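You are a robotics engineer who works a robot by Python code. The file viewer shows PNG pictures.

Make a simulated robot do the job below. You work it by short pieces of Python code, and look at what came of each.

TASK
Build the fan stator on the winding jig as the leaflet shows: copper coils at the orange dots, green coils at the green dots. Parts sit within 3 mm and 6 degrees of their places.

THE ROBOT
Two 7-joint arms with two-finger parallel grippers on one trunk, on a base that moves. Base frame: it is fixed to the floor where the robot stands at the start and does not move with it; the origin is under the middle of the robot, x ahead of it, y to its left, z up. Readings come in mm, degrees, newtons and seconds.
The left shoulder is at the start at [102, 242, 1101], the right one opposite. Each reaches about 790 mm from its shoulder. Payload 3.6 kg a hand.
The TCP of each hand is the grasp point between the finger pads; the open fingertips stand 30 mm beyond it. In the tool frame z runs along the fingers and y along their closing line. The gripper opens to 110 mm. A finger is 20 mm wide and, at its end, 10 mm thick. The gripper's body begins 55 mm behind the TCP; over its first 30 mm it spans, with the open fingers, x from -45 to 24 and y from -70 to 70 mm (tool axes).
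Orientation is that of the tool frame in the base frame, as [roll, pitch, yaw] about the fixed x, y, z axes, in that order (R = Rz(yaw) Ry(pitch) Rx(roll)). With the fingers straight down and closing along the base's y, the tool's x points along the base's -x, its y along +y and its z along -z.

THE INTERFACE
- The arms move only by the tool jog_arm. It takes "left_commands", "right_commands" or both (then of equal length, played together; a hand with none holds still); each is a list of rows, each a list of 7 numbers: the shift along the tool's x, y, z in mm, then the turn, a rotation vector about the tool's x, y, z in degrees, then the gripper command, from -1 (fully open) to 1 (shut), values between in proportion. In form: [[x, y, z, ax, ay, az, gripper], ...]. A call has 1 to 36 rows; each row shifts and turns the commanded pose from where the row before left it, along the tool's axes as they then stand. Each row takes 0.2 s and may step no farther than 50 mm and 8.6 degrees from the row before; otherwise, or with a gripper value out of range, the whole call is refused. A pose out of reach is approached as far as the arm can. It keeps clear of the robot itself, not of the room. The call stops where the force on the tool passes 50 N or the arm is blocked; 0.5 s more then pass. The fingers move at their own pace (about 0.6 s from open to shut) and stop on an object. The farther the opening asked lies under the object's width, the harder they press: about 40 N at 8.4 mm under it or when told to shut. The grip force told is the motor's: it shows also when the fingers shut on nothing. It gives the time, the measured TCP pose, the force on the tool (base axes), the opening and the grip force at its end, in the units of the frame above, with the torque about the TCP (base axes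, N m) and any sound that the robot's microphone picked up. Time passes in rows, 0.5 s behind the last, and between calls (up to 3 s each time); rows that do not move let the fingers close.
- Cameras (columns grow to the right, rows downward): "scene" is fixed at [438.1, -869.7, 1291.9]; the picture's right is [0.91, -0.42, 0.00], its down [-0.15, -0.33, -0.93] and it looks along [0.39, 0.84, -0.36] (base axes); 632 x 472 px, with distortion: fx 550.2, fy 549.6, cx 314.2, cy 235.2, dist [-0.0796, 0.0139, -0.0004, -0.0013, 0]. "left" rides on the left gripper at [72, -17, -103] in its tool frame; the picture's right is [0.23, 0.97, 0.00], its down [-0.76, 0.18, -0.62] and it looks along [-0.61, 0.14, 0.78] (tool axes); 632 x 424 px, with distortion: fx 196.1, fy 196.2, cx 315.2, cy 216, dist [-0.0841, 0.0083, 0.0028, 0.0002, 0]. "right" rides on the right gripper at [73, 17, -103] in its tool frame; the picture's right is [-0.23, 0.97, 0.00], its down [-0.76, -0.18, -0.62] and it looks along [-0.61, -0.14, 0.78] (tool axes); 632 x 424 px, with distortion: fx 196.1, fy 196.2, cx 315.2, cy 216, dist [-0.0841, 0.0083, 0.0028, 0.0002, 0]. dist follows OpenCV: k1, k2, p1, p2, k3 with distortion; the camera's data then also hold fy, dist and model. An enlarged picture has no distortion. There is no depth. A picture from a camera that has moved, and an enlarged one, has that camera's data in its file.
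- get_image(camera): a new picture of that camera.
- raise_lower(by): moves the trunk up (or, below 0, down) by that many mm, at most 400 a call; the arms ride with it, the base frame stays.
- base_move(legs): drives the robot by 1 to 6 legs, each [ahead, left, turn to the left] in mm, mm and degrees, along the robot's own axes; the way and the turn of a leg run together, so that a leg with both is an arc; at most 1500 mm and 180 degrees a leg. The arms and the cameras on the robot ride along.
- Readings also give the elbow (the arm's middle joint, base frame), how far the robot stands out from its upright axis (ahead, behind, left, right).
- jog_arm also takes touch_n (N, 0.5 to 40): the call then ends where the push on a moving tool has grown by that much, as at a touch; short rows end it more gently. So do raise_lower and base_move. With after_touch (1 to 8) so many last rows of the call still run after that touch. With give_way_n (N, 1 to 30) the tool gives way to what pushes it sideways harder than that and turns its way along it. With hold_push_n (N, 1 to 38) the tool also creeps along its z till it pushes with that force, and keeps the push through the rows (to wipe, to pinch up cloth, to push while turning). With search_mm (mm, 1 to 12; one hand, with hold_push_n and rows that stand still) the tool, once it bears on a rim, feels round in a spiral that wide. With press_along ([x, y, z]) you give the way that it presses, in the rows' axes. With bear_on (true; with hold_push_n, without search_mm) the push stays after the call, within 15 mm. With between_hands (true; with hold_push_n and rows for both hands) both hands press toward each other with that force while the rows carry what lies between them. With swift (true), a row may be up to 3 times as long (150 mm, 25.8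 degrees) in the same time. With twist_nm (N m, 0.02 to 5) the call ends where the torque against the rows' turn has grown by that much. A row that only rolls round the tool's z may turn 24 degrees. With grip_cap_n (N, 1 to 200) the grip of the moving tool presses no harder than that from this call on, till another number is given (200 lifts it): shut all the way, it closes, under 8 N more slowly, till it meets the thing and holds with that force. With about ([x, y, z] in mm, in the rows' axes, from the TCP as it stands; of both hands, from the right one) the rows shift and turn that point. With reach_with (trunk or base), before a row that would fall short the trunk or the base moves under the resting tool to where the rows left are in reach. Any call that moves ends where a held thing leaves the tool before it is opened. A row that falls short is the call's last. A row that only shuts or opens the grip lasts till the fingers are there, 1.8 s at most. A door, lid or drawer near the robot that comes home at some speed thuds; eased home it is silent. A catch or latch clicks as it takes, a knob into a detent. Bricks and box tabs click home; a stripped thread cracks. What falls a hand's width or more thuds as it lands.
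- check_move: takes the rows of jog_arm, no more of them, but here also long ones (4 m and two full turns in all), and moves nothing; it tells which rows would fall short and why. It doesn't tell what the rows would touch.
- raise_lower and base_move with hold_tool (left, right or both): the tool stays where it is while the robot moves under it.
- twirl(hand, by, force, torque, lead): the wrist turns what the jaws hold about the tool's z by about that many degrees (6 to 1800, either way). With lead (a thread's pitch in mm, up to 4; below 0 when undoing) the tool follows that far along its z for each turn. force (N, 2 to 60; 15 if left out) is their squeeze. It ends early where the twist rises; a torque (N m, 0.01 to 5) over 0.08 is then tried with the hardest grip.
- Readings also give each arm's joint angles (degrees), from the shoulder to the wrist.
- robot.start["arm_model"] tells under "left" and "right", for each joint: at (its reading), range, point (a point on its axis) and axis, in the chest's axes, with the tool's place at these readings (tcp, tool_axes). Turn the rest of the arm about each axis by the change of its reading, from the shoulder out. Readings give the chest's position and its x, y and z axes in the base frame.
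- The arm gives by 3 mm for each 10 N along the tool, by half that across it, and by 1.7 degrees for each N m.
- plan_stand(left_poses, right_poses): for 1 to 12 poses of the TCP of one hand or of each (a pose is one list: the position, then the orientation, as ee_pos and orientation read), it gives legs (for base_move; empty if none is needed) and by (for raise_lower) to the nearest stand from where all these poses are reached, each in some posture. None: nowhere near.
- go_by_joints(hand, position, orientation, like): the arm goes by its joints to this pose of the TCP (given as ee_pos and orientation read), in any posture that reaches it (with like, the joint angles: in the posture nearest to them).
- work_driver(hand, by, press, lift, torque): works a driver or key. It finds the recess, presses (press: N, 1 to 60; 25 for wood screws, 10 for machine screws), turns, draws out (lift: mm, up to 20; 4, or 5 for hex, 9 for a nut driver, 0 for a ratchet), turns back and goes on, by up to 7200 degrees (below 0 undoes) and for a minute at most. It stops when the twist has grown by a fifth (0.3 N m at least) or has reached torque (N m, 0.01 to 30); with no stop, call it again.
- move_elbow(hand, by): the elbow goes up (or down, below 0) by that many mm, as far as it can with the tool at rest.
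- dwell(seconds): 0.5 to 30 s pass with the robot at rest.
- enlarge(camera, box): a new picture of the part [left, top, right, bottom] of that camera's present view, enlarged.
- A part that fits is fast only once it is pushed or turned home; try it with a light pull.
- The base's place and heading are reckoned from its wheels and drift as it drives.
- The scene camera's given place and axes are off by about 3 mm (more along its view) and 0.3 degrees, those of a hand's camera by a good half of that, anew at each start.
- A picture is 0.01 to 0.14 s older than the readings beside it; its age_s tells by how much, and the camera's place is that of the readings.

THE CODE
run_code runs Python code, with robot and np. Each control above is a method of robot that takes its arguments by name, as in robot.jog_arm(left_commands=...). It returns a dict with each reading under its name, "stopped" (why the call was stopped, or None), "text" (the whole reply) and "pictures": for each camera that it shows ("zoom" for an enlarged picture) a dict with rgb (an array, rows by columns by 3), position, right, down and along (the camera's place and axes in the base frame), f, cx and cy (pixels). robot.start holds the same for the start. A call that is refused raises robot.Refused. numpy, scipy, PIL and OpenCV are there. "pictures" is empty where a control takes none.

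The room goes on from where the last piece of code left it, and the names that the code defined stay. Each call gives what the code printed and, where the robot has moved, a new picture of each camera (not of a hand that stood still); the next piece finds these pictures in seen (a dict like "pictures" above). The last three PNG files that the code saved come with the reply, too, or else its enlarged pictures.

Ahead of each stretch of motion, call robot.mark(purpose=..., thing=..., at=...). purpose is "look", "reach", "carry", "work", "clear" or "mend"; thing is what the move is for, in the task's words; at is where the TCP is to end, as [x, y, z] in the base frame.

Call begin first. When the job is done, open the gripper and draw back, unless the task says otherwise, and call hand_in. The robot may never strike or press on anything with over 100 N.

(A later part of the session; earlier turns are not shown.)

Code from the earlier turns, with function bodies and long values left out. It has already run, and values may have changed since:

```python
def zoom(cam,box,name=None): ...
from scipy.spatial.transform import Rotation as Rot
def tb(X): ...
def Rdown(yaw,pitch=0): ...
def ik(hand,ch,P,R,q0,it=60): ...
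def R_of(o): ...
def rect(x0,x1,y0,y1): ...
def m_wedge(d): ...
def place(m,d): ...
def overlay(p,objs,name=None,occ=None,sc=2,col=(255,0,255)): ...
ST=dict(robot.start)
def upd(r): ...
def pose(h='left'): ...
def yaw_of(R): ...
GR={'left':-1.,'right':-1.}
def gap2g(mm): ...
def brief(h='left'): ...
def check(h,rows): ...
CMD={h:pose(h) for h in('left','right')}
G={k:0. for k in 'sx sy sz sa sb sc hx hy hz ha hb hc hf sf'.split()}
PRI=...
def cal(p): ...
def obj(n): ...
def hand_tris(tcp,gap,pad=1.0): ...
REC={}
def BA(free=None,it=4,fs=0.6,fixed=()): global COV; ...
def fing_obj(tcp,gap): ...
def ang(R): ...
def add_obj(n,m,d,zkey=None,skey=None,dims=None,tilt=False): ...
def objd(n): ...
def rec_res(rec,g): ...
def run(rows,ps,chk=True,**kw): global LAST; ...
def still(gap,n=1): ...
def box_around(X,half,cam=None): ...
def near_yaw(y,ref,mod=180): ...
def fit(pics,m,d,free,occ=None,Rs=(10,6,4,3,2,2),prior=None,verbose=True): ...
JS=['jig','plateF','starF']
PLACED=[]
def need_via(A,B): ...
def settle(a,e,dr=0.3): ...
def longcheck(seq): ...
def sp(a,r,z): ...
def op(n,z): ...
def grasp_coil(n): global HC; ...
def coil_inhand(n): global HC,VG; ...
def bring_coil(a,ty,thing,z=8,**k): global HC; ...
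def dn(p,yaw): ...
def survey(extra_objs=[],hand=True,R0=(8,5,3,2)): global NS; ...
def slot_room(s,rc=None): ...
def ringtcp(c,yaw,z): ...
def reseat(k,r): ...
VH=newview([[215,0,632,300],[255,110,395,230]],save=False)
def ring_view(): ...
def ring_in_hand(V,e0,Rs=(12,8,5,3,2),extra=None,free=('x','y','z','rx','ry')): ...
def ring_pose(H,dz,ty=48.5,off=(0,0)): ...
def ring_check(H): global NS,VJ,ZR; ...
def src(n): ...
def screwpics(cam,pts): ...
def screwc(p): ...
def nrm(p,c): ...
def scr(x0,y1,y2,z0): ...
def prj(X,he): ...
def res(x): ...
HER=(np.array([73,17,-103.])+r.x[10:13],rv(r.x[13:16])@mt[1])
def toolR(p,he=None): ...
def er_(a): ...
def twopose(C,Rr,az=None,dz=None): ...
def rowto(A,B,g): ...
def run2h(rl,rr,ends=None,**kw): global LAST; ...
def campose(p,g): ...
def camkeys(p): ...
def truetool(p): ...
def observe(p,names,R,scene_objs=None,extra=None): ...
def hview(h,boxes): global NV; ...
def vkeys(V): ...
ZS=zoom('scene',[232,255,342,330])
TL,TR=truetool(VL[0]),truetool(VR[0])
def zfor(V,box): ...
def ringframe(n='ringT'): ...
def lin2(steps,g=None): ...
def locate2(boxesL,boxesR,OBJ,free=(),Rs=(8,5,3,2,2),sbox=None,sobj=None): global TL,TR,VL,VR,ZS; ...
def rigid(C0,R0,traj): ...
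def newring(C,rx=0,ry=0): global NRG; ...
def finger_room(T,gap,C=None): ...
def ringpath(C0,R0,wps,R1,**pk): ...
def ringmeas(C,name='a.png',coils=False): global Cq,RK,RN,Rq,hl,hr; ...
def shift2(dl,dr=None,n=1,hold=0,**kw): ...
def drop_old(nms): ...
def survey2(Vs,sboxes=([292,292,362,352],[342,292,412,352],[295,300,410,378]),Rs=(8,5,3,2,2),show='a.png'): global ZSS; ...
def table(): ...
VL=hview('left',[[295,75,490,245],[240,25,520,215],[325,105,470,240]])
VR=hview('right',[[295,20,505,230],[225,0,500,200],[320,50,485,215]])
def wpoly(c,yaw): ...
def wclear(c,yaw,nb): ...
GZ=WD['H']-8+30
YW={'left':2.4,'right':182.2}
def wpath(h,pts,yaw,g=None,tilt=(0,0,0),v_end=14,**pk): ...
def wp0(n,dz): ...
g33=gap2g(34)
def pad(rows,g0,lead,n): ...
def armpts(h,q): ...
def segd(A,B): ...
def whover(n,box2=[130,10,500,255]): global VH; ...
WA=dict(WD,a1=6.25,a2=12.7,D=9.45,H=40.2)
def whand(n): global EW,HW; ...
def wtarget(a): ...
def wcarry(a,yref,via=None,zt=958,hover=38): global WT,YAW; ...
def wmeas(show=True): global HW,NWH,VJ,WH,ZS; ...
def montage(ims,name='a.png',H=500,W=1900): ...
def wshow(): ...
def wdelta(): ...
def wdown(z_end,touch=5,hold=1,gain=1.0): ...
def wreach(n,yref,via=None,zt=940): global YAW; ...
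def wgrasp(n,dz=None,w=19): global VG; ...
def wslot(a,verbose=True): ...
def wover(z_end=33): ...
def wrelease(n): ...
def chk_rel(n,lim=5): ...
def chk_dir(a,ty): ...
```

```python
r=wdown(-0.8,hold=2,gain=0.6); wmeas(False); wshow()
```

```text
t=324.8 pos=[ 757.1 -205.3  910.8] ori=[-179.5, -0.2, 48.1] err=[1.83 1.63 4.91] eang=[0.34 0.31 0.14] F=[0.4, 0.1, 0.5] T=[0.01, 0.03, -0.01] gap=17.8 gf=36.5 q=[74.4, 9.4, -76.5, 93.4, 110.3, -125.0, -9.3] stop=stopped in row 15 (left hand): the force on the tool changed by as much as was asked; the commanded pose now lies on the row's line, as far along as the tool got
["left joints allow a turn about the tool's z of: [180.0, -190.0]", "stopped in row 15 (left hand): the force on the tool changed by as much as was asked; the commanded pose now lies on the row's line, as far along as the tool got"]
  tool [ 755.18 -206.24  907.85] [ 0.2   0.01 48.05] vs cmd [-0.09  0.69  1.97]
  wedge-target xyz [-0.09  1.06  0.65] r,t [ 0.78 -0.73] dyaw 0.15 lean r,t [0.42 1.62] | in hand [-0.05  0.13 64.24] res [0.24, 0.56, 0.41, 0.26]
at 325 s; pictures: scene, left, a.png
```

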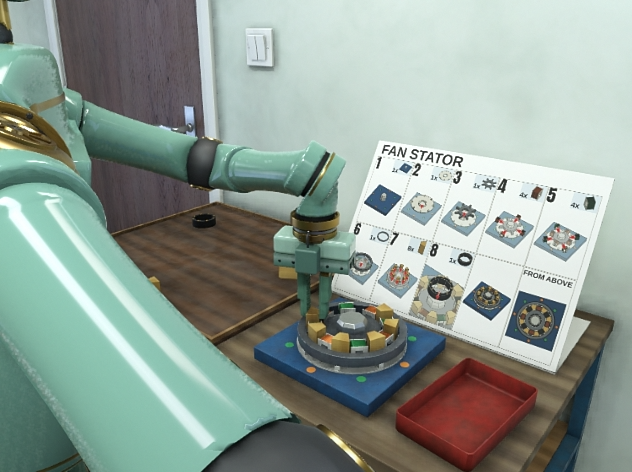

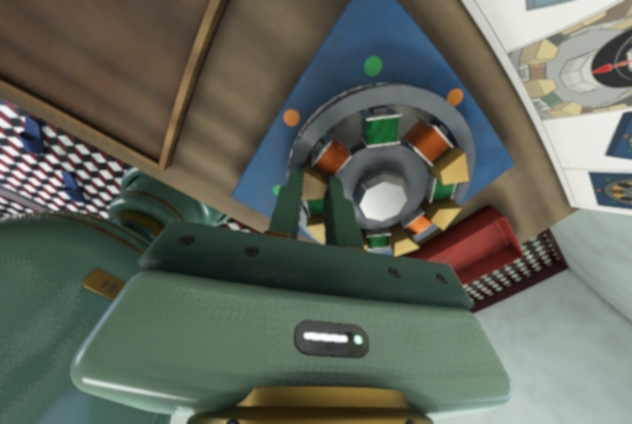

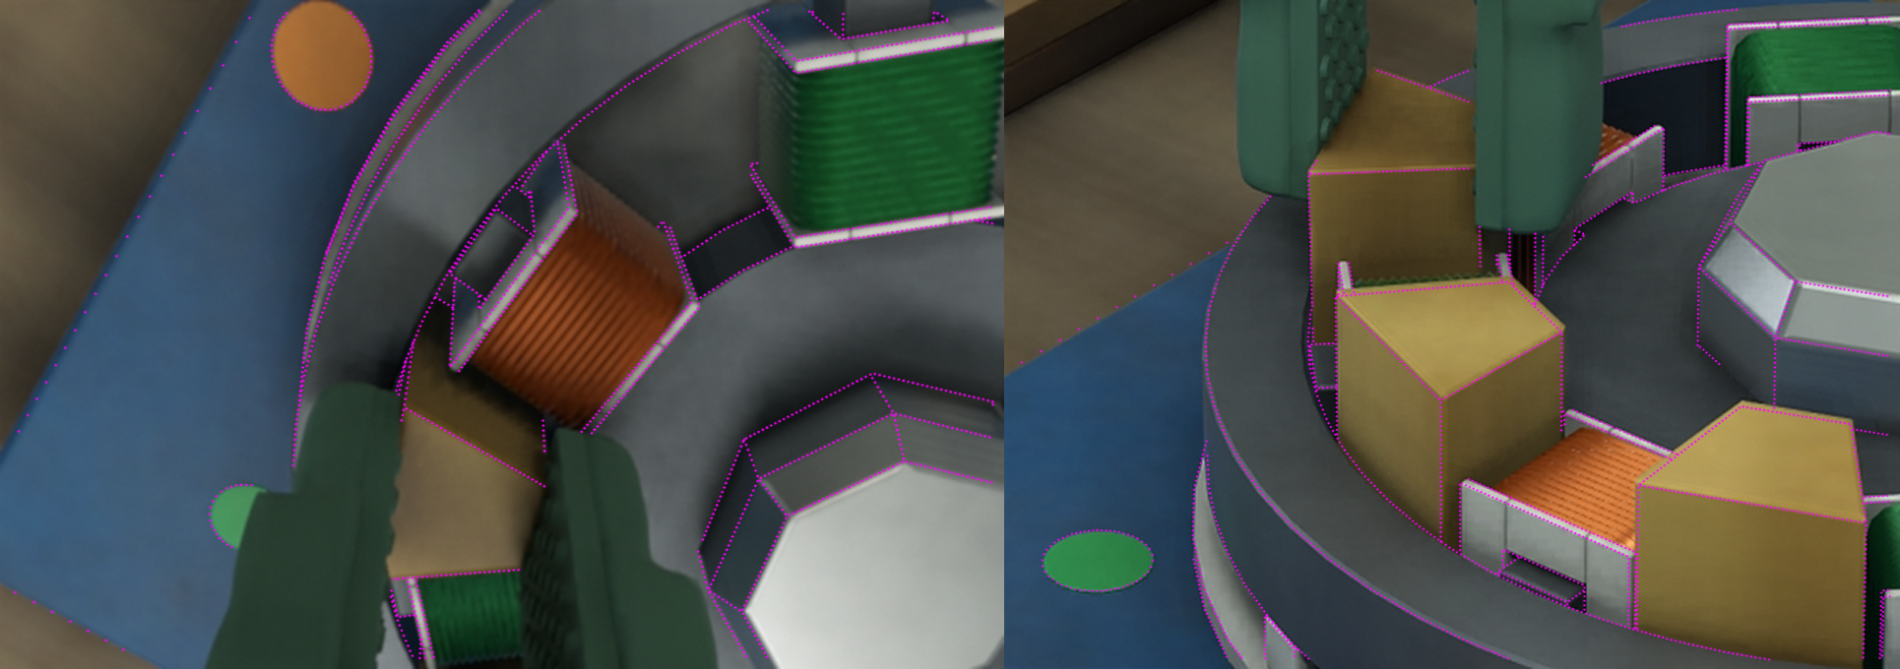

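```python
def path2(h,wps,vmax=46,wmax=8,acc=14,start=None,g0=None):
    P,R=start or CMD[h]; R0=R; N=[np.r_[P,0,0,0,GR[h] if g0 is None else g0]]; V=[]
    for w in wps:
        n=N[-1].copy()
        if 'p' in w: n[:3]=w['p']
        if 'R' in w: n[3:6]=np.degrees(Rot.from_matrix(w['R']@R0.T).as_rotvec())
        if 'g' in w: n[6]=w['g']
        N.append(n); V.append(w.get('v',vmax))
    N=np.array(N); D=[N[0]]; VV=[V[0]]; cur=N[0]
    def L(a,b): return max(np.linalg.norm(b[:3]-a[:3]),np.linalg.norm(b[3:6]-a[3:6])*vmax/wmax,1e-6)
    for i in range(1,len(N)):
        if i<len(N)-1:
            rr=wps[i-1].get('r',30); a=N[i]+(N[i-1]-N[i])*min(rr/L(N[i-1],N[i]),.5); b=N[i]+(N[i+1]-N[i])*min(rr/L(N[i],N[i+1]),.5)
        else: a=b=N[i]
        for t in np.linspace(0,1,max(2,int(L(cur,a)/.5)))[1:]: D.append(cur+(a-cur)*t); VV.append(V[i-1])
        if i<len(N)-1:
            for t in np.linspace(0,1,60)[1:]: D.append((1-t)**2*a+2*t*(1-t)*N[i]+t*t*b); VV.append(V[i-1]+(V[i]-V[i-1])*t)
        cur=b
    D=np.array(D); ds=np.array([L(D[i],D[i+1]) for i in range(len(D)-1)]); v=np.array(VV,float); v[0]=min(v[0],acc/4); v[-1]=min(v[-1],acc/6)
    for i in range(1,len(v)): v[i]=min(v[i],np.sqrt(v[i-1]**2+2*acc*ds[i-1]))
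    for i in range(len(v)-2,-1,-1): v[i]=min(v[i],np.sqrt(v[i+1]**2+1.4*acc*ds[i]))
    T=np.r_[0,np.cumsum(2*ds/(v[1:]+v[:-1]))]; ts=np.linspace(0,T[-1],max(1,int(np.ceil(T[-1]-1e-6)))+1)[1:]
    rows=[]; ps=[]; A=(P,R)
    for s in np.stack([np.interp(ts,T,D[:,j]) for j in range(7)],1):
        B=(s[:3],Rot.from_rotvec(np.radians(s[3:6])).as_matrix()@R0); rows.append(rowto(A,B,np.clip(s[6],-1,1))); ps.append(B); A=B
    return rows,ps
add_obj('w3L',m_wedge,dict(WA,x=800.55,y=49.55,z=833.58,yaw=-122.66,rx=-90.,ry=-19.0),dims=dict(WA),tilt=True)
def wframe(d): return np.array([d['x'],d['y'],d['z']]),R_of([d['rx'],d['ry'],d['yaw']])
def pick3(back=0,Yt=-0.3,Zc=14.5):
    O,W=wframe(objd('w3L')); R=np.stack([-W[:,2],-W[:,0],W[:,1]],1); return O+W@[0,Yt-30-back,Zc],R
def horiz(az): return np.stack([[0,0,-1.],np.cross(-er_(az),[0,0,-1.]),-er_(az)],1)
def handpts(T,gap):
    P,R=T; L=[rect(-10,10,gap/2,gap/2+10),rect(-10,10,-gap/2-10,-gap/2)]
    X=[[x,y,30] for q in L for x,y in q]+[[x,y,z] for x in(-45,33) for y in(-66,66) for z in(-55,-110)]+[[x,y,z] for x in(55,100) for y in(-40,20) for z in(-80,-135)]+[[60*np.cos(a),60*np.sin(a),z] for a in np.arange(0,6.2,.8) for z in(-160,-240)]
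    return np.array(X)@R.T+P
P3,R3=pick3(); print(P3,ang(R3),np.linalg.det(R3)); X=handpts((P3,R3),27); print('floor',X[:8,2].min()-824.57,X[8:,2].min()-824.57,'v min',tb(X[:,:2])[:,1].min())
P,R=CMD['left']; st=(P+[0,0,26],R); RH=horiz(110); PH=np.array([728.,-110,965])-RH[:,2]*30
a1,p1=path2('left',[dict(p=pick3(75)[0]+[-25,-20,0],R=R3,r=25),dict(p=pick3(22)[0],v=14)],start=st,g0=gap2g(27))
a2,p2=path2('left',[dict(p=P3+[0,0,55],r=40,v=30),dict(p=PH,R=RH)],start=(P3,R3),g0=1)
print(len(a1),len(a2),'low',min(handpts(p,27)[:,2].min() for p in p1),min(handpts(p,19)[8:,2].min() for p in p2))
seq=[st]+p1[3::4]+[p1[-1],(P3,R3)]+p2[2::3]+[p2[-1]]; rows=[rowto(a,b,0) for a,b in zip([CMD['left']]+seq,seq)]
print(len(rows),check('left',rows))
q=ST['left_joint angles']; chest=(np.array(ST['chest position']),np.array(ST['chest axes']).T)
for T in seq:
    q,e,ea,el=ik('left',chest,*T,q,it=25); print(np.round(T[0]),np.round(q),round(e),np.round(el))
```

```text
[818.08  50.03 862.23] [-16.    10.25 147.34] 1.0000000000000002
floor 1.6428039429365526 68.17523630444941 v min -359.60027634002057
18 16 low 847.0142126061215 864.9999999999999
13 every row is in reach
[ 755. -206.  934.] [  84.   11.  -84.   95.  115. -115.  -11.] 0 [ 690.   75. 1112.]
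[ 766. -154.  934.] [  88.   20.  -88.   97.  119. -109.   -0.] 0 [ 684.  124. 1130.]
[782. -73. 933.] [  88.   33.  -88.   97.  125. -105.   15.] 0 [ 658.  192. 1137.]
[798.   9. 933.] [  86.   45.  -85.   94.  129. -102.   30.] 0 [ 621.  246. 1137.]
[816.  54. 903.] [  80.   48.  -81.   86.  128. -100.   34.] 0 [ 605.  258. 1117.]
[822.  56. 883.] [  76.   46.  -77.   83.  125. -101.   32.] 0 [ 606.  251. 1100.]
[818.  50. 862.] [  72.   45.  -75.   82.  122. -100.   31.] 0 [ 604.  246. 1084.]
[812.  42. 920.] [  75.   50.  -71.   92.  125. -100.   35.] 0 [ 592.  266. 1104.]
[786.   8. 933.] [ 59.  59. -59. 109. 113. -74.  18.] 0 [ 537.  299. 1082.]
[760. -26. 945.] [ 41.  63. -49. 119. 106. -47.  -6.] 0 [ 488.  314. 1062.]
[734. -60. 957.] [ 19.  57. -33. 122. 118. -33. -44.] 0 [ 443.  296. 1008.]
[719. -80. 964.] [  6.  41. -19. 121. 125. -44. -61.] 0 [403. 242. 943.]
[718. -82. 965.] [  4.  36. -15. 120. 123. -50. -58.] 0 [394. 220. 926.]
at 325 s; pictures: scene
```

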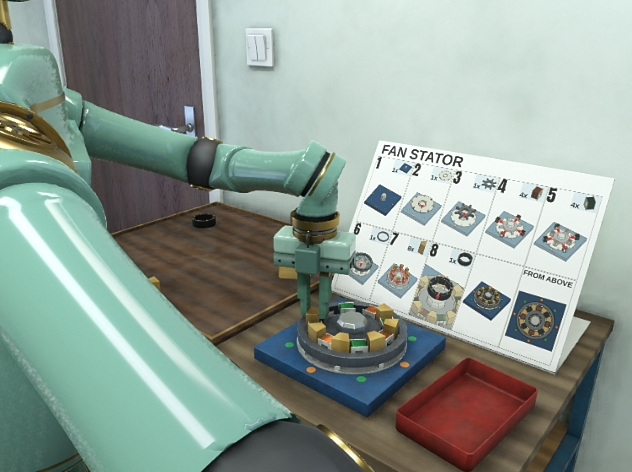

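```python
def leafclear(ps,gap=27):
    m=1e9
    for T in ps:
        X=handpts(T,gap); uv=tb(X[:,:2]); ul=808+(X[:,2]-900)*0.592
        d=np.sqrt(np.maximum(0,(ul-uv[:,0])*0.86)**2+np.maximum(0,uv[:,1]+403)**2+np.maximum(0,X[:,2]-1045)**2); m=min(m,d.min())
    return m
print('leaflet clearance',leafclear(p1+[(P3,R3)]+p2)); assert leafclear(p1)>35
wrelease('w4')
robot.mark(purpose='mend',thing='wedge',at=[float(x) for x in P3])
a1,p1=path2('left',[dict(p=pick3(75)[0]+[-25,-20,0],R=R3,r=25),dict(p=pick3(27)[0],v=14)])
run(a1+[[0,0,0,0,0,0,GR['left']]]*2,p1); YW['left']=YAW=147
def loc3():
    global VH,Z3
    O,W=wframe(objd('w3L')); c=O+W[:,2]*20
    VH=hview('left',[box_around(c,(50,45)),[10,10,620,270]]); Z3=zoom('scene',[266,236,316,286])
    for R_ in (20,12,7,4,2):
        for p in VH: observe(p,['w3L']+JS+PLACED+['w1','collar'],R_ if p is VH[0] else min(R_,5))
        BA(free=vkeys(VH),fs=max(.6,R_/4),it=2)
    T=truetool(VH[0]); print('tool vs cmd',T[0]-CMD['left'][0],np.degrees(Rot.from_matrix(T[1]@CMD['left'][1].T).as_rotvec()),'corr',[round(G[VH[0]['view']+'.'+k],2) for k in 'xyzabc']); CMD['left']=T
    print('fingertip centre in wedge frame',W.T@(T[0]+T[1][:,2]*30-O),'lowest finger point over floor',handpts(T,ST['left_finger_gap'])[:8,2].min()-824.57)
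    montage([overlay(cal(p),[obj('w3L'),fing_obj(T,ST['left_finger_gap'])],sc=2) for p in (VH[0],Z3)],H=700)
loc3()
```

```text
leaflet clearance 52.58448208734891
t=326.6 pos=[ 756.7 -206.   936.9] ori=[-179.8, -0.4, 48.0] err=[1.52 0.24 3.05] eang=[ 0.23 -0.13 -0.05] F=[-0.2, -0.3, -0.8] T=[0.0, -0.03, 0.01] gap=26.6 gf=0.1 q=[78.3, 9.6, -76.9, 94.7, 115.0, -126.1, -6.8] stop=None
t=330.7 pos=[825.4  59.6 889.8] ori=[-161.0, -0.1, 147.3] err=[2.58 2.17 2.04] eang=[ 0.05  0.08 -0.04] F=[-0.4, -0.5, -0.5] T=[-0.03, -0.02, -0.03] gap=26.6 gf=0.0 q=[75.3, 46.5, -74.9, 83.3, 125.9, -103.4, 33.3] stop=None
tool vs cmd [ 0.59  0.28 -1.04] [ 0.24 -0.15  0.17] corr [0.94, -0.92, -0.26, -0.09, -0.01, 0.07]
fingertip centre in wedge frame [ -1.02 -26.5   14.87] lowest finger point over floor 26.256756337112392
at 331 s; pictures: scene, left, a.png
```

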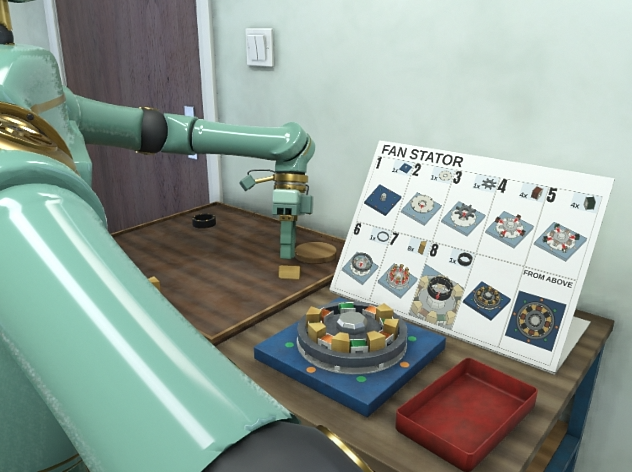

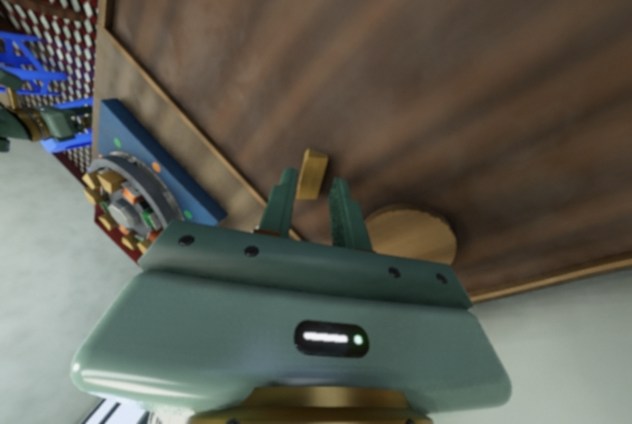

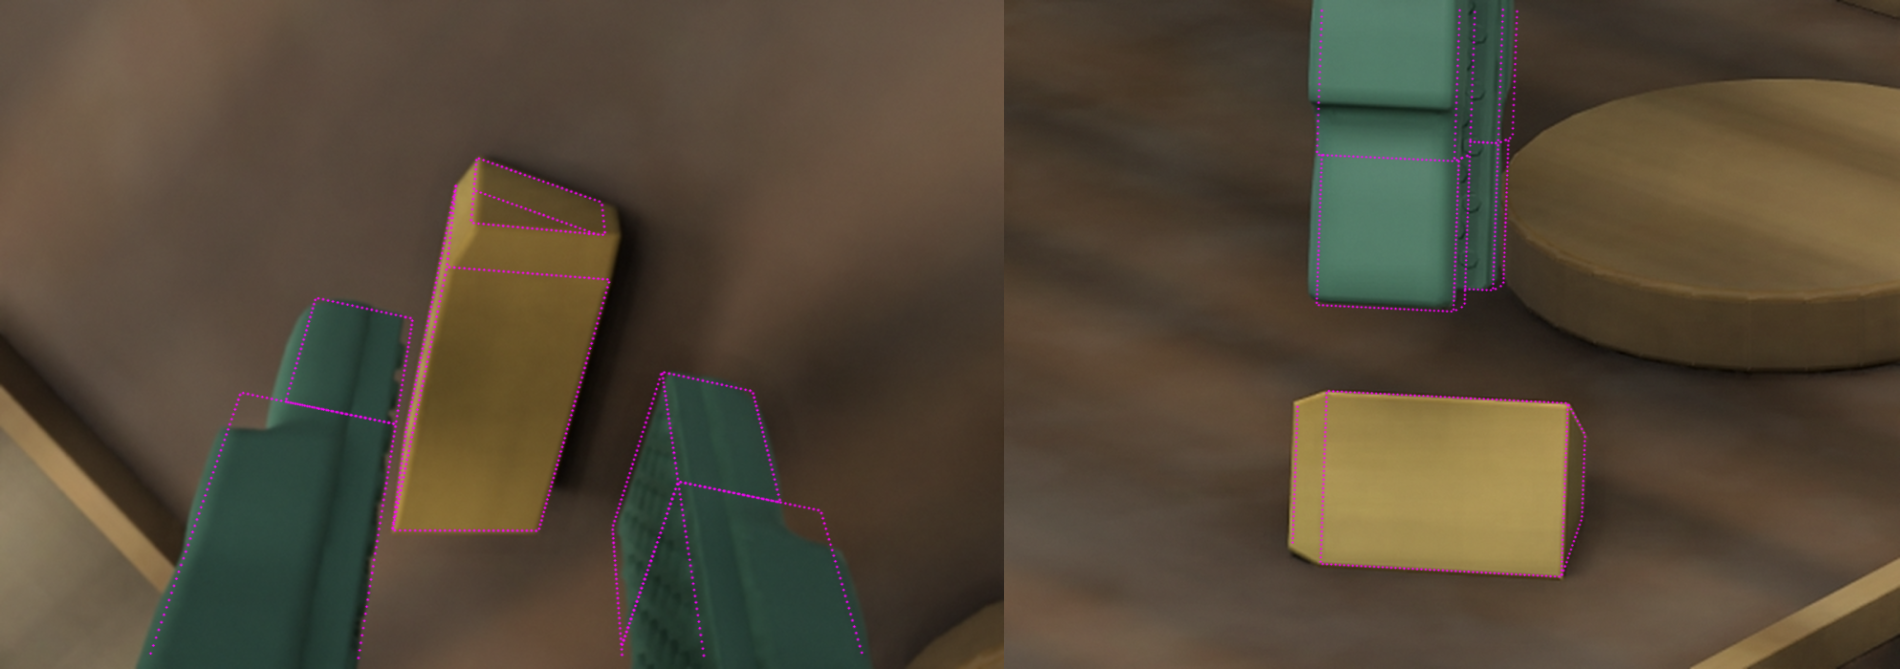

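```python
P,R=CMD['left']; D=pick3(0,Yt=-0.4,Zc=15)[0]+pick3()[1][:,2]*30-(P+R[:,2]*30); l=R.T@D; print(l); g=GR['left']
rows=[[l[0]*f,l[1]*f,l[2]*fz,0,0,0,g] for f,fz in((.6,.14),(.4,.18),(0,.18),(0,.18),(0,.15),(0,.1),(0,.07))]+[[0,0,0,0,0,0,g]]
r=run(rows,[(P+D,R)],chk=False,touch_n=4); loc3()
```

```text
[-0.1  -1.15 26.09]
t=332.5 pos=[818.5  50.6 866.2] ori=[-161.1, 0.0, 147.3] err=[0.08 0.92 3.83] eang=[-0.16  0.1  -0.21] F=[-0.4, -0.1, 0.6] T=[0.02, 0.0, -0.02] gap=26.6 gf=0.0 q=[72.6, 45.6, -75.0, 83.5, 122.6, -100.3, 32.2] stop=None
tool vs cmd [-0.12 -0.13  1.33] [ 0.02 -0.04 -0.05] corr [0.81, -0.88, -0.58, -0.12, 0.08, -0.07]
fingertip centre in wedge frame [ 0.58 -1.6  14.97] lowest finger point over floor 3.2529018161255863
at 333 s; pictures: scene, left, a.png
```

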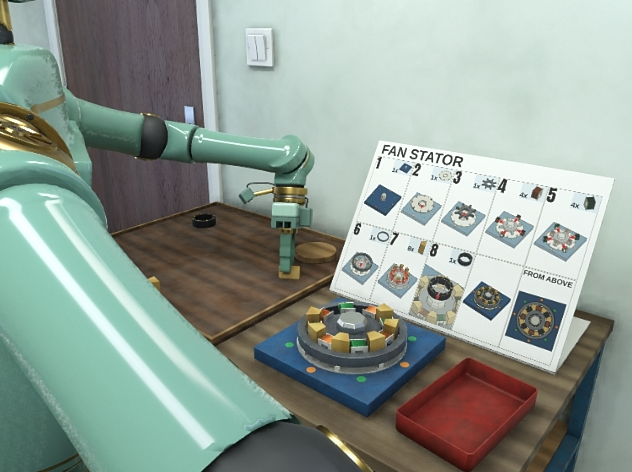

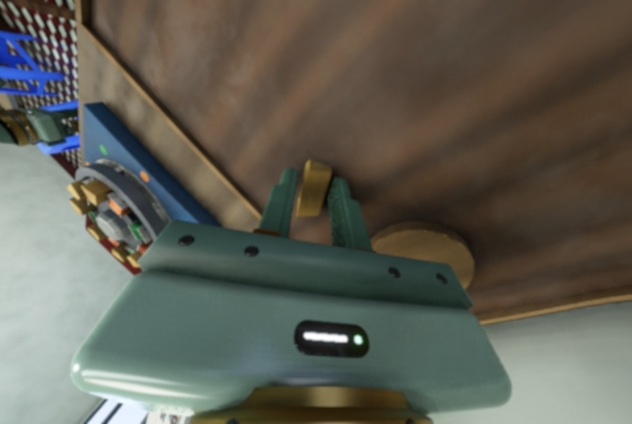

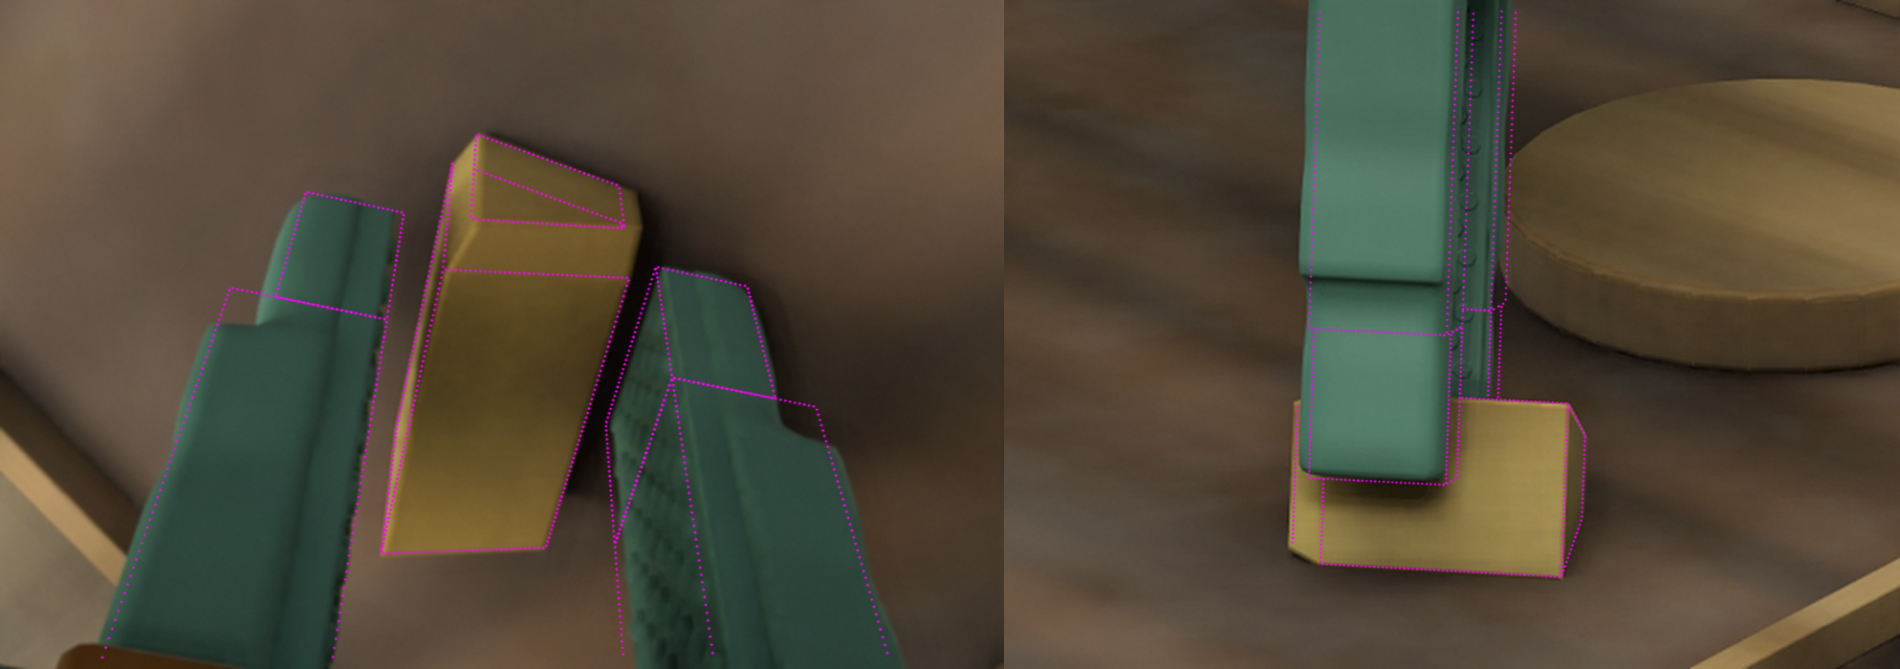

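```python
P,R=CMD['left']; g=GR['left']
rows=[[0,0.3,2.2,0,0,0,g]]+still(22)+still(17)+still(7,2)
r=run(rows,[(P+R@[0,0.3,2.2],R)],chk=False)
VG=hview('left',[[270,130,360,225]]); T=truetool(VG[0]); oc=hand_tris(T,ST['left_finger_gap']); Z3=zoom('scene',[266,246,316,290])
e=fit([cal(VG[0])],m_wedge,objd('w3L'),['x','y','z','yaw','rx','ry'],occ=oc,Rs=(16,10,6,3,2),prior={'rx':1.5,'ry':2,'z':1.5})
O,W=wframe(e); H3=(T[1].T@(O-T[0]),T[1].T@W); print(H3[0],np.round(H3[1],3),'tip in wedge',W.T@(T[0]+T[1][:,2]*30-O))
montage([overlay(cal(VG[0]),[(m_wedge,e)],occ=hand_tris(T,18,0),sc=2),overlay(cal(Z3),[obj('w3L')],sc=2)],H=700)
```

```text
t=333.8 pos=[817.9  49.8 864.2] ori=[-160.9, 0.0, 147.4] err=[-0.17  0.61  2.67] eang=[-0.35  0.24 -0.06] F=[0.4, -0.3, 0.2] T=[-0.03, -0.01, 0.0] gap=17.9 gf=34.9 q=[72.2, 45.4, -75.0, 83.3, 122.3, -99.9, 32.0] stop=None
{'x': 797.57, 'y': 49.85, 'z': 834.72, 'yaw': -123.57, 'rx': -89.26, 'ry': -19.47, '_n': 124, '_e': 0.27}
[15.64 -0.06 28.41] [[ 0.02 -0.01 -1.  ]
 [-1.   -0.01 -0.02]
 [-0.01  1.   -0.01]] tip in wedge [-0.38  1.7  15.62]
at 334 s; pictures: scene, left, a.png
```

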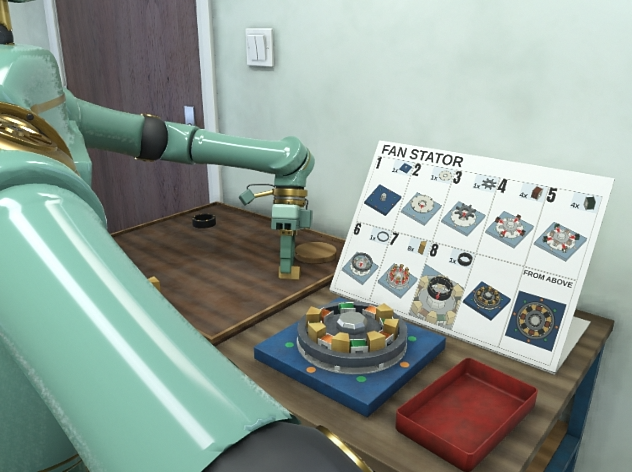

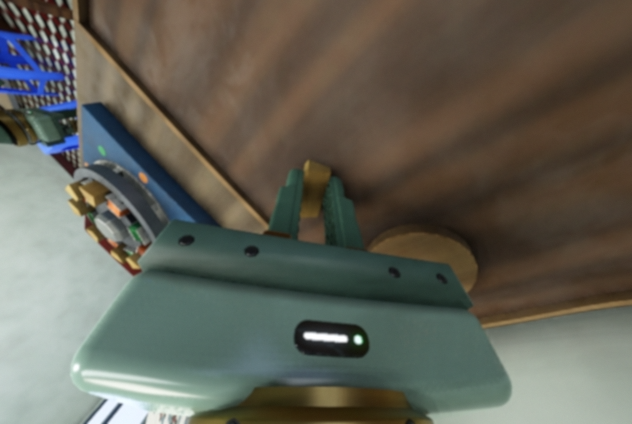

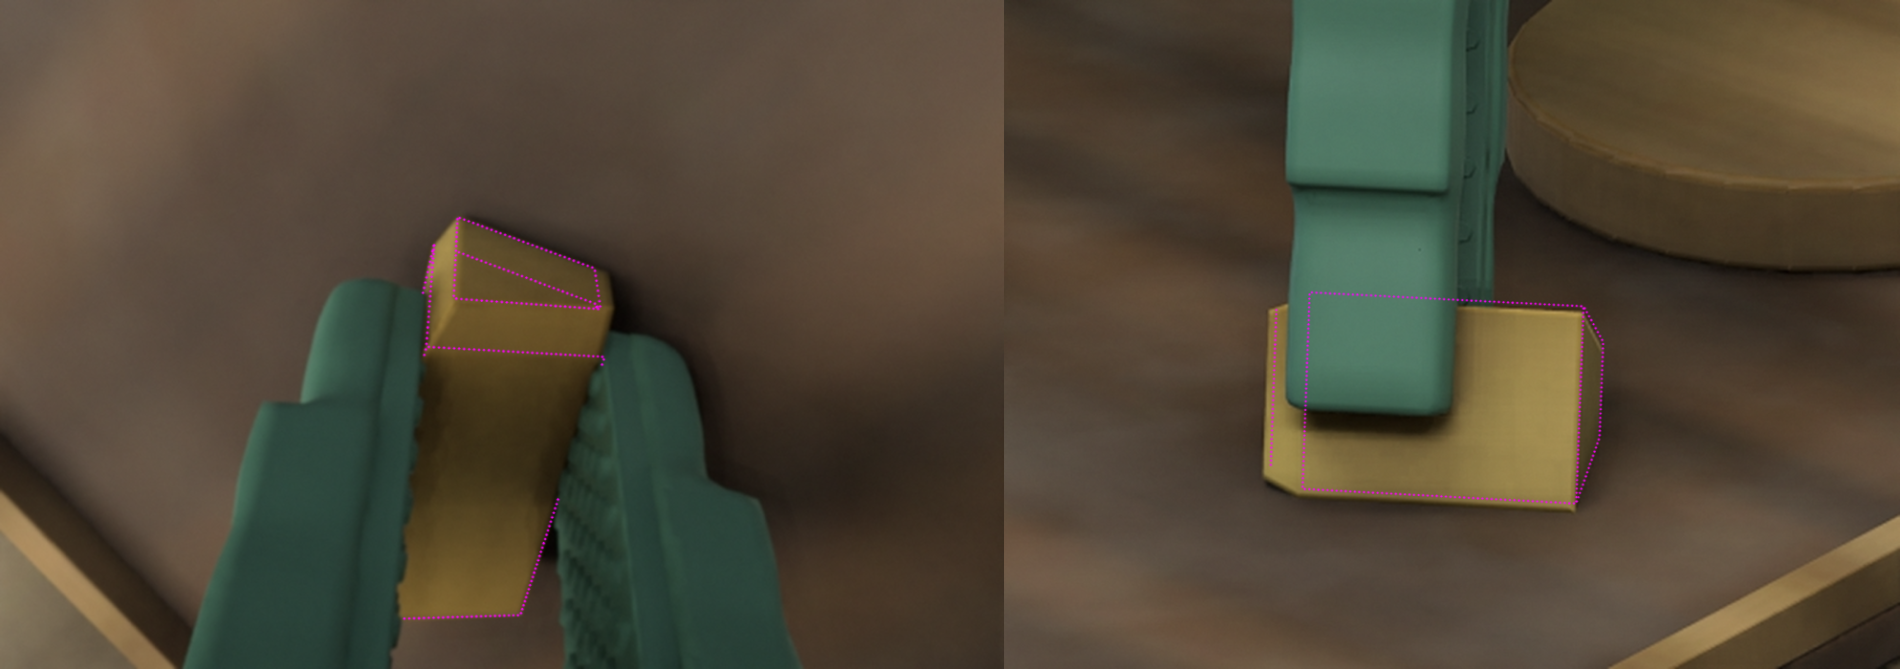

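```python
azH=130; e_=er_(azH); up=np.array([0,0,1.]); zL=-(e_+up)/2**.5; xL=(e_-up)/2**.5; RHL=np.stack([xL,np.cross(zL,xL),zL],1)
H3=(np.array([15.0,0,29.0]),np.array([[0,0,-1],[-1,0,0],[0,1,0.]])); Wh=RHL@H3[1]; Oh=np.array([760,-110,925.])-Wh[:,2]*20; PHL=Oh-RHL@H3[0]
def rgrip(O,W,dz): return O+W[:,2]*dz,np.stack([-W[:,1],np.cross(-W[:,2],-W[:,1]),-W[:,2]],1)
PHR,RHR=rgrip(Oh,Wh,GZ+28); print(PHL,PHR,np.linalg.det(RHR),yaw_of(RHR))
aL,pL=path2('left',[dict(p=CMD['left'][0]+[-4,-2,62],r=40,v=30),dict(p=PHL,R=RHL,v=30)])
CMD['right']=toolR(robot.get_image(camera='right')['pictures']['right'])
Rmid=Rot.from_rotvec(Rot.from_matrix(RHR@CMD['right'][1].T).as_rotvec()*0.15).as_matrix()@CMD['right'][1]
aR,pR=path2('right',[dict(p=[655,-525,950],R=Rmid,r=150),dict(p=rgrip(Oh,Wh,GZ+85)[0]+[-8,-10,-8],R=RHR,g=g33,r=35),dict(p=PHR,v=14)])
n=max(len(aL),len(aR))+2; RL,RR=pad(aL,GR['left'],0,n),pad(aR,GR['right'],0,n); print(len(aL),len(aR))
print(robot.check_move(left_commands=RL+[[0,0,0,0,0,0,GR['left']]],right_commands=RR+[[0,0,28,0,0,0,g33]])['text'])
print('leaflet',leafclear(pL),leafclear(pR,34),'low',min(handpts(p,19)[8:,2].min() for p in pL))
for T in pR[3::2]: X=handpts(T,110); uv=tb(X[:,:2]); m=uv[:,0]>460; print(np.round(T[0]),'low over table',round(X[m,2].min()) if m.any() else None,end=' | ')
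ql,qr=ST['left_joint angles'],ST['right_joint angles']
for T in pL: ql,e1,_,el=ik('left',chest,*T,ql,it=14)
for T in pR: qr,e2,_,er2=ik('right',chest,*T,qr,it=14)
print('\n',np.round(ql),el,np.round(qr),er2,e1,e2)
```

```text
[744.55 -91.58 941.97] [ 791.93 -148.05  974.67] 0.9999999999999997 130.0
14 19
every row is in reach
leaflet 84.53460796784258 100.9340564558812 low 901.8016134788288
[ 607. -537.  812.] low over table None | [ 640. -518.  893.] low over table None | [ 680. -462.  949.] low over table 919 | [ 720. -385.  974.] low over table 944 | [ 757. -304.  987.] low over table 955 | [ 793. -226. 1001.] low over table 971 | [ 803. -175.  995.] low over table 967 | [ 794. -153.  979.] low over table 950 | 
 [ 54.  52. -64. 133.  63. -67.  45.] [ 544.81  276.03 1046.38] [  86.   12.  -83.   68.  -87.   93. -107.] [ 693.64 -473.61 1120.46] 4.663672564624317e-13 2.0800827610833675e-13
at 334 s; pictures: scene
```

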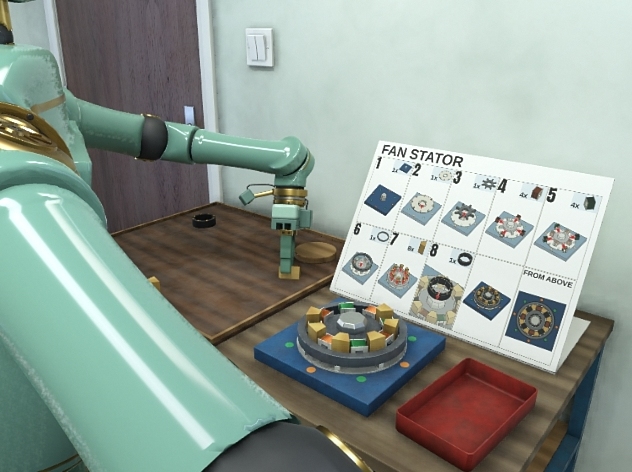

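```python
robot.mark(purpose='mend',thing='wedge',at=[float(x) for x in PHL])
r=run2h(RL,RR,{'left':pL[-1],'right':pR[-1]}); YW['right']=130
```

```text
t=338.8 pos=[745.9 -89.9 945.1] ori=[-179.5, 44.9, 130.0] err=[1.35 1.68 3.13] eang=[-0.15  0.34 -0.35] F=[-0.7, -0.3, -0.1] T=[0.0, -0.01, -0.01] gap=17.9 gf=34.4 q=[54.3, 52.5, -63.7, 133.0, 65.0, -67.5, 44.0] stop=None
t=338.8 pos=[ 790.2 -148.2  974.6] ori=[180.0, -44.9, 130.2] err=[-1.73 -0.15 -0.07] eang=[-0.08 -0.06  0.2 ] F=[-0.4, -0.6, -0.4] T=[-0.03, 0.02, 0.0] gap=33.7 gf=0.0 q=[88.9, 12.5, -88.5, 69.4, -80.7, 89.6, -106.9] stop=None
at 339 s; pictures: scene, right, left
```

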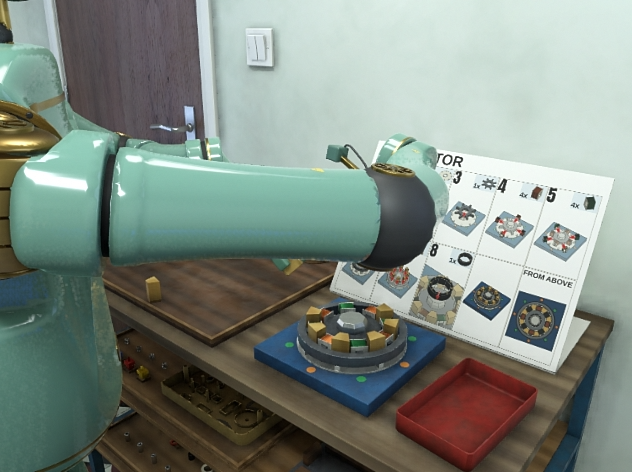

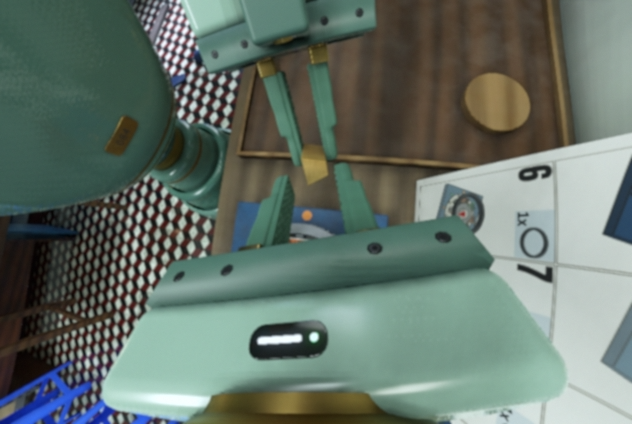

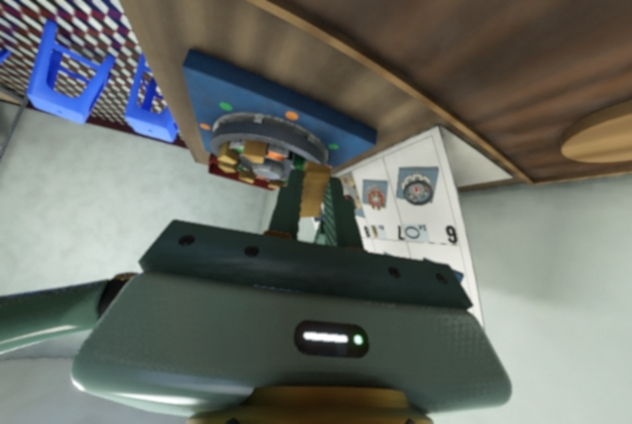

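```python
def wobj(O,W):
    e=Rot.from_matrix(W).as_euler('xyz',degrees=True); return dict(WA,x=O[0],y=O[1],z=O[2],rx=e[0],ry=e[1],yaw=e[2])
NX=0
def handover_meas():
    global VL,VR,ZS,WX,NX,TL,TR
    VL=hview('left',[[270,130,360,225],[170,35,400,190]]); VR=hview('right',[[270,125,360,205],[215,130,420,255],[185,0,400,190]]); gl,gr=ST['left_finger_gap'],ST['right_finger_gap']
    for R_ in (12,7,4,2):
        T=truetool(VL[0]); ex=place(m_wedge,wobj(T[0]+T[1]@H3[0],T[1]@H3[1]))[1]
        observe(VL[1],JS+PLACED,R_,extra=ex); observe(VR[1],JS+PLACED,R_,extra=np.r_[ex,hand_tris(T,gl)]); BA(free=vkeys(VL)|vkeys(VR),fs=max(.6,R_/4),it=2)
    T=truetool(VL[0]); e=wobj(T[0]+T[1]@H3[0],T[1]@H3[1]); NX+=1; WX='wx%d'%NX; add_obj(WX,m_wedge,e,dims=dict(WA),tilt=True)
    for k,s in(('x',1.5),('y',1.5),('z',1.5),('yaw',1),('rx',1),('ry',1)): PRI[WX+'.'+k]=(e[k],s)
    ZS=zoom('scene',[268,245,318,285]); ZS['gap']=gl
    for R_ in (14,9,5,3,2):
        TL,TR=truetool(VL[0]),truetool(VR[0]); hl,hr=hand_tris(TL,gl),hand_tris(TR,gr); ZS['tcp']=TL
        observe(VL[0],[WX],R_,extra=hr); observe(VR[0],[WX],R_,extra=hl); observe(ZS,[WX],R_,extra=hr)
        BA(free=vkeys(VL)|vkeys(VR)|{WX+'.'+k for k in('x','y','z','yaw','rx','ry')},fs=max(.6,R_/4),it=2)
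    TL,TR=truetool(VL[0]),truetool(VR[0]); O,W=wframe(objd(WX))
    for h,T,V in(('left',TL,VL),('right',TR,VR)):
        print(h,'vs cmd',T[0]-CMD[h][0],'read-true',pose(h)[0]-T[0],'corr',[round(G[V[0]['view']+'.'+k],2) for k in 'xyzabc'],'tip in wedge',W.T@(T[0]+T[1][:,2]*30-O))
    print('right turn off',np.degrees(Rot.from_matrix(rgrip(O,W,0)[1].T@TR[1]).as_rotvec()))
    ob=[obj(WX),fing_obj(TL,gl),fing_obj(TR,gr)]
    montage([overlay(cal(p),ob,sc=2) for p in (VR[0],VL[0],ZS)],H=600); montage([overlay(cal(p),ob+[obj(k) for k in JS+PLACED],sc=2,occ=hand_tris(T,g_,0)) for p,T,g_ in ((VR[1],TR,gr),(VL[1],TL,gl))],'b.png',H=600)
handover_meas()
```

```text
left vs cmd [-0.83 -0.91  0.92] read-true [2.18 2.59 2.21] corr [-1.48, 1.5, 0.76, 0.3, 0.04, -0.11] tip in wedge [-0.    0.84 15.17]
right vs cmd [-2.   -0.05 -2.11] read-true [ 0.28 -0.1   2.04] corr [-1.33, -3.13, -3.07, -0.42, -0.13, 0.19] tip in wedge [ 0.84  1.15 57.45]
right turn off [-0.48 -0.63 -1.25]
at 339 s; pictures: a.png, b.png
```

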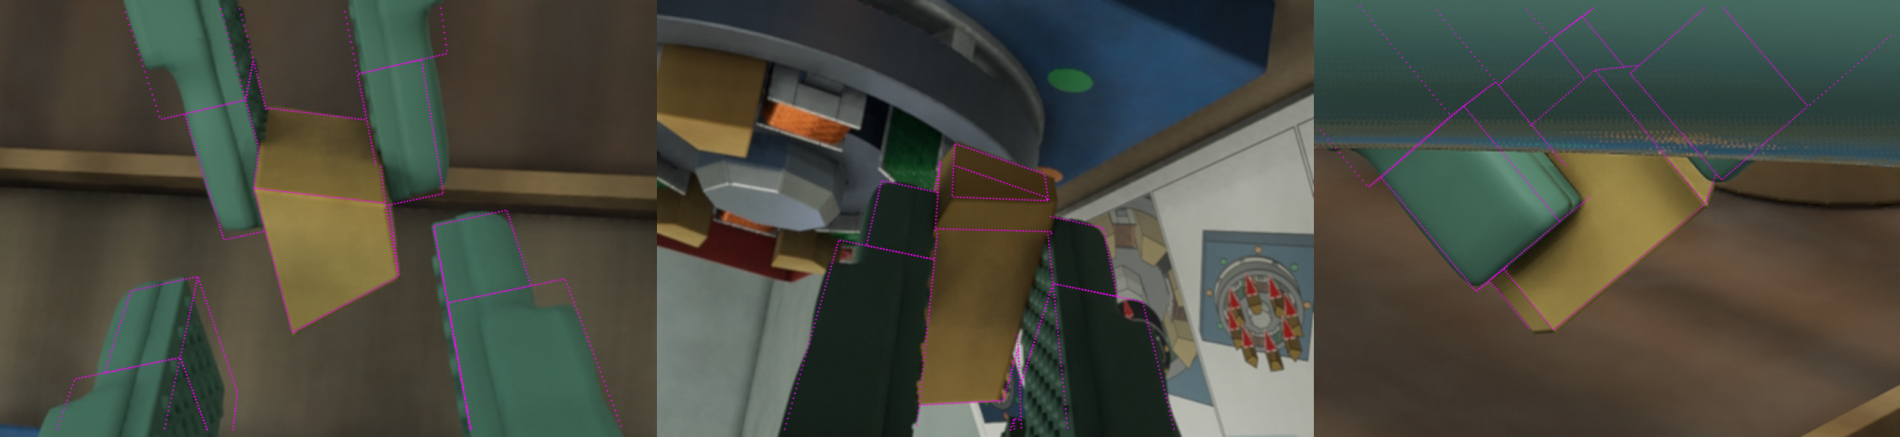

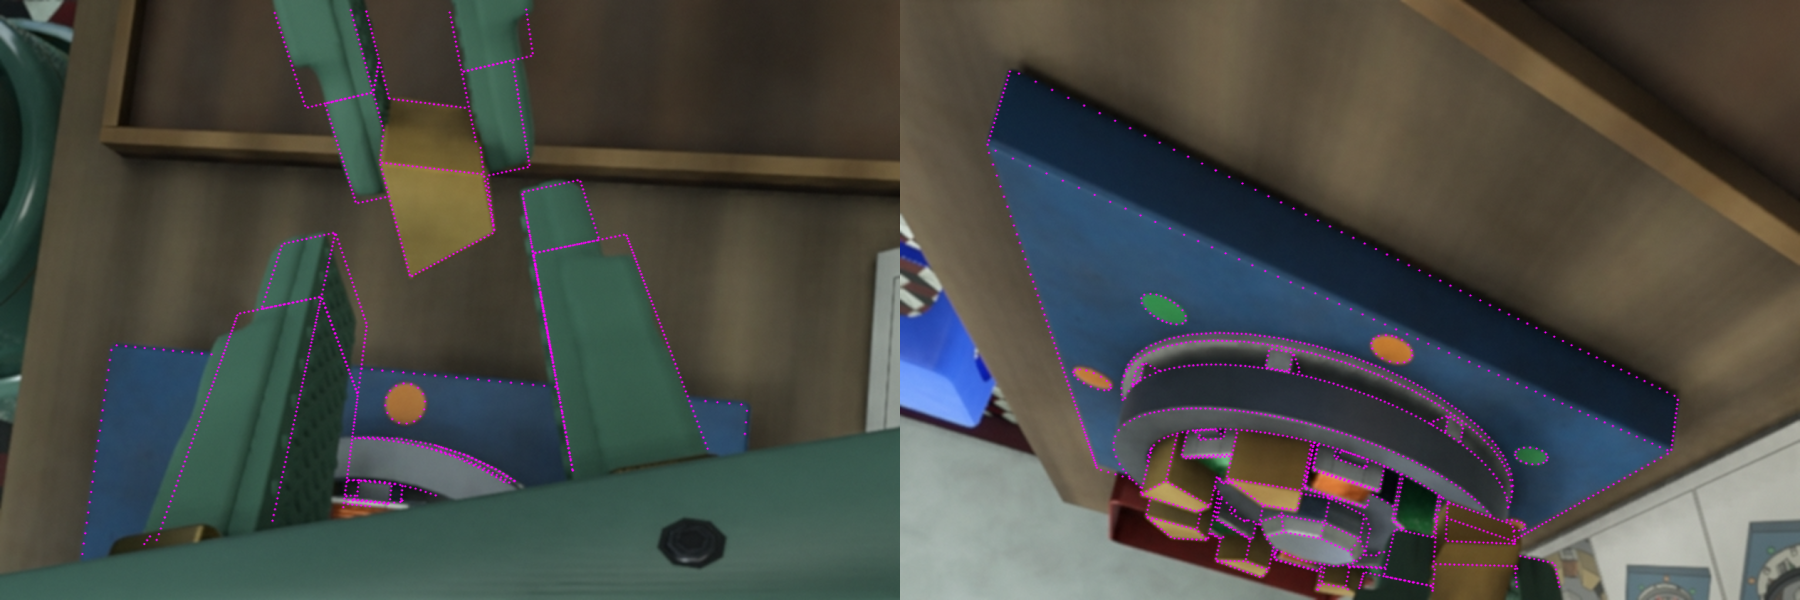

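```python
HER=(HER[0]+[0,0.9,0],HER[1]); TR=truetool(VR[0]); CMD['left'],CMD['right']=TL,TR; O,W=wframe(objd(WX))
def runh(h,rows,end,**kw):
    global LAST
    r=upd(robot.jog_arm(**{h+'_commands':[[float(x) for x in w] for w in rows]},**kw)); LAST=r; CMD[h]=end; GR[h]=rows[-1][6]; brief(h)
    if r['stopped'] or 'sound' in r['text'] or 'heard' in r['text']: print([l for l in r['text'].split('\n') if not l.startswith(('left_','right_','chest','robot x','trunk','stands','time'))])
    return r
P,R=TR; D=O+W[:,2]*32.2-(P+R[:,2]*30); l=R.T@D; print(l); g=GR['right']
rows=[[l[0]*f,l[1]*f,l[2]*fz,0,0,0,g] for f,fz in((.6,.14),(.4,.19),(0,.19),(0,.19),(0,.17),(0,.12))]+[[0,0,0,0,0,0,g]]
r=runh('right',rows,(P+D,R),touch_n=4); handover_meas()
```

```text
[ 1.41  1.55 25.24]
t=340.4 pos=[ 780.2 -133.   958.9] ori=[180.0, -44.9, 130.2] err=[1.87 0.41 3.35] eang=[ 0.32  0.23 -0.07] F=[-1.0, -0.7, -0.1] T=[0.01, 0.01, 0.04] gap=33.7 gf=0.0 q=[87.8, 10.9, -90.3, 69.8, -79.6, 85.8, -105.1] stop=None
left vs cmd [-0.34 -0.8  -1.58] read-true [1.13 1.19 3.98] corr [-0.64, -0.02, -1.41, 0.21, 0.1, -0.13] tip in wedge [-0.18  0.87 15.14]
right vs cmd [ 0.74 -1.42 -0.17] read-true [1.14 1.84 3.52] corr [-0.27, -3.92, -4.7, -0.12, 0.07, 0.09] tip in wedge [-0.75 -0.33 33.92]
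right turn off [-0.28 -0.21 -1.19]
at 340 s; pictures: scene, right, a.png, b.png
```

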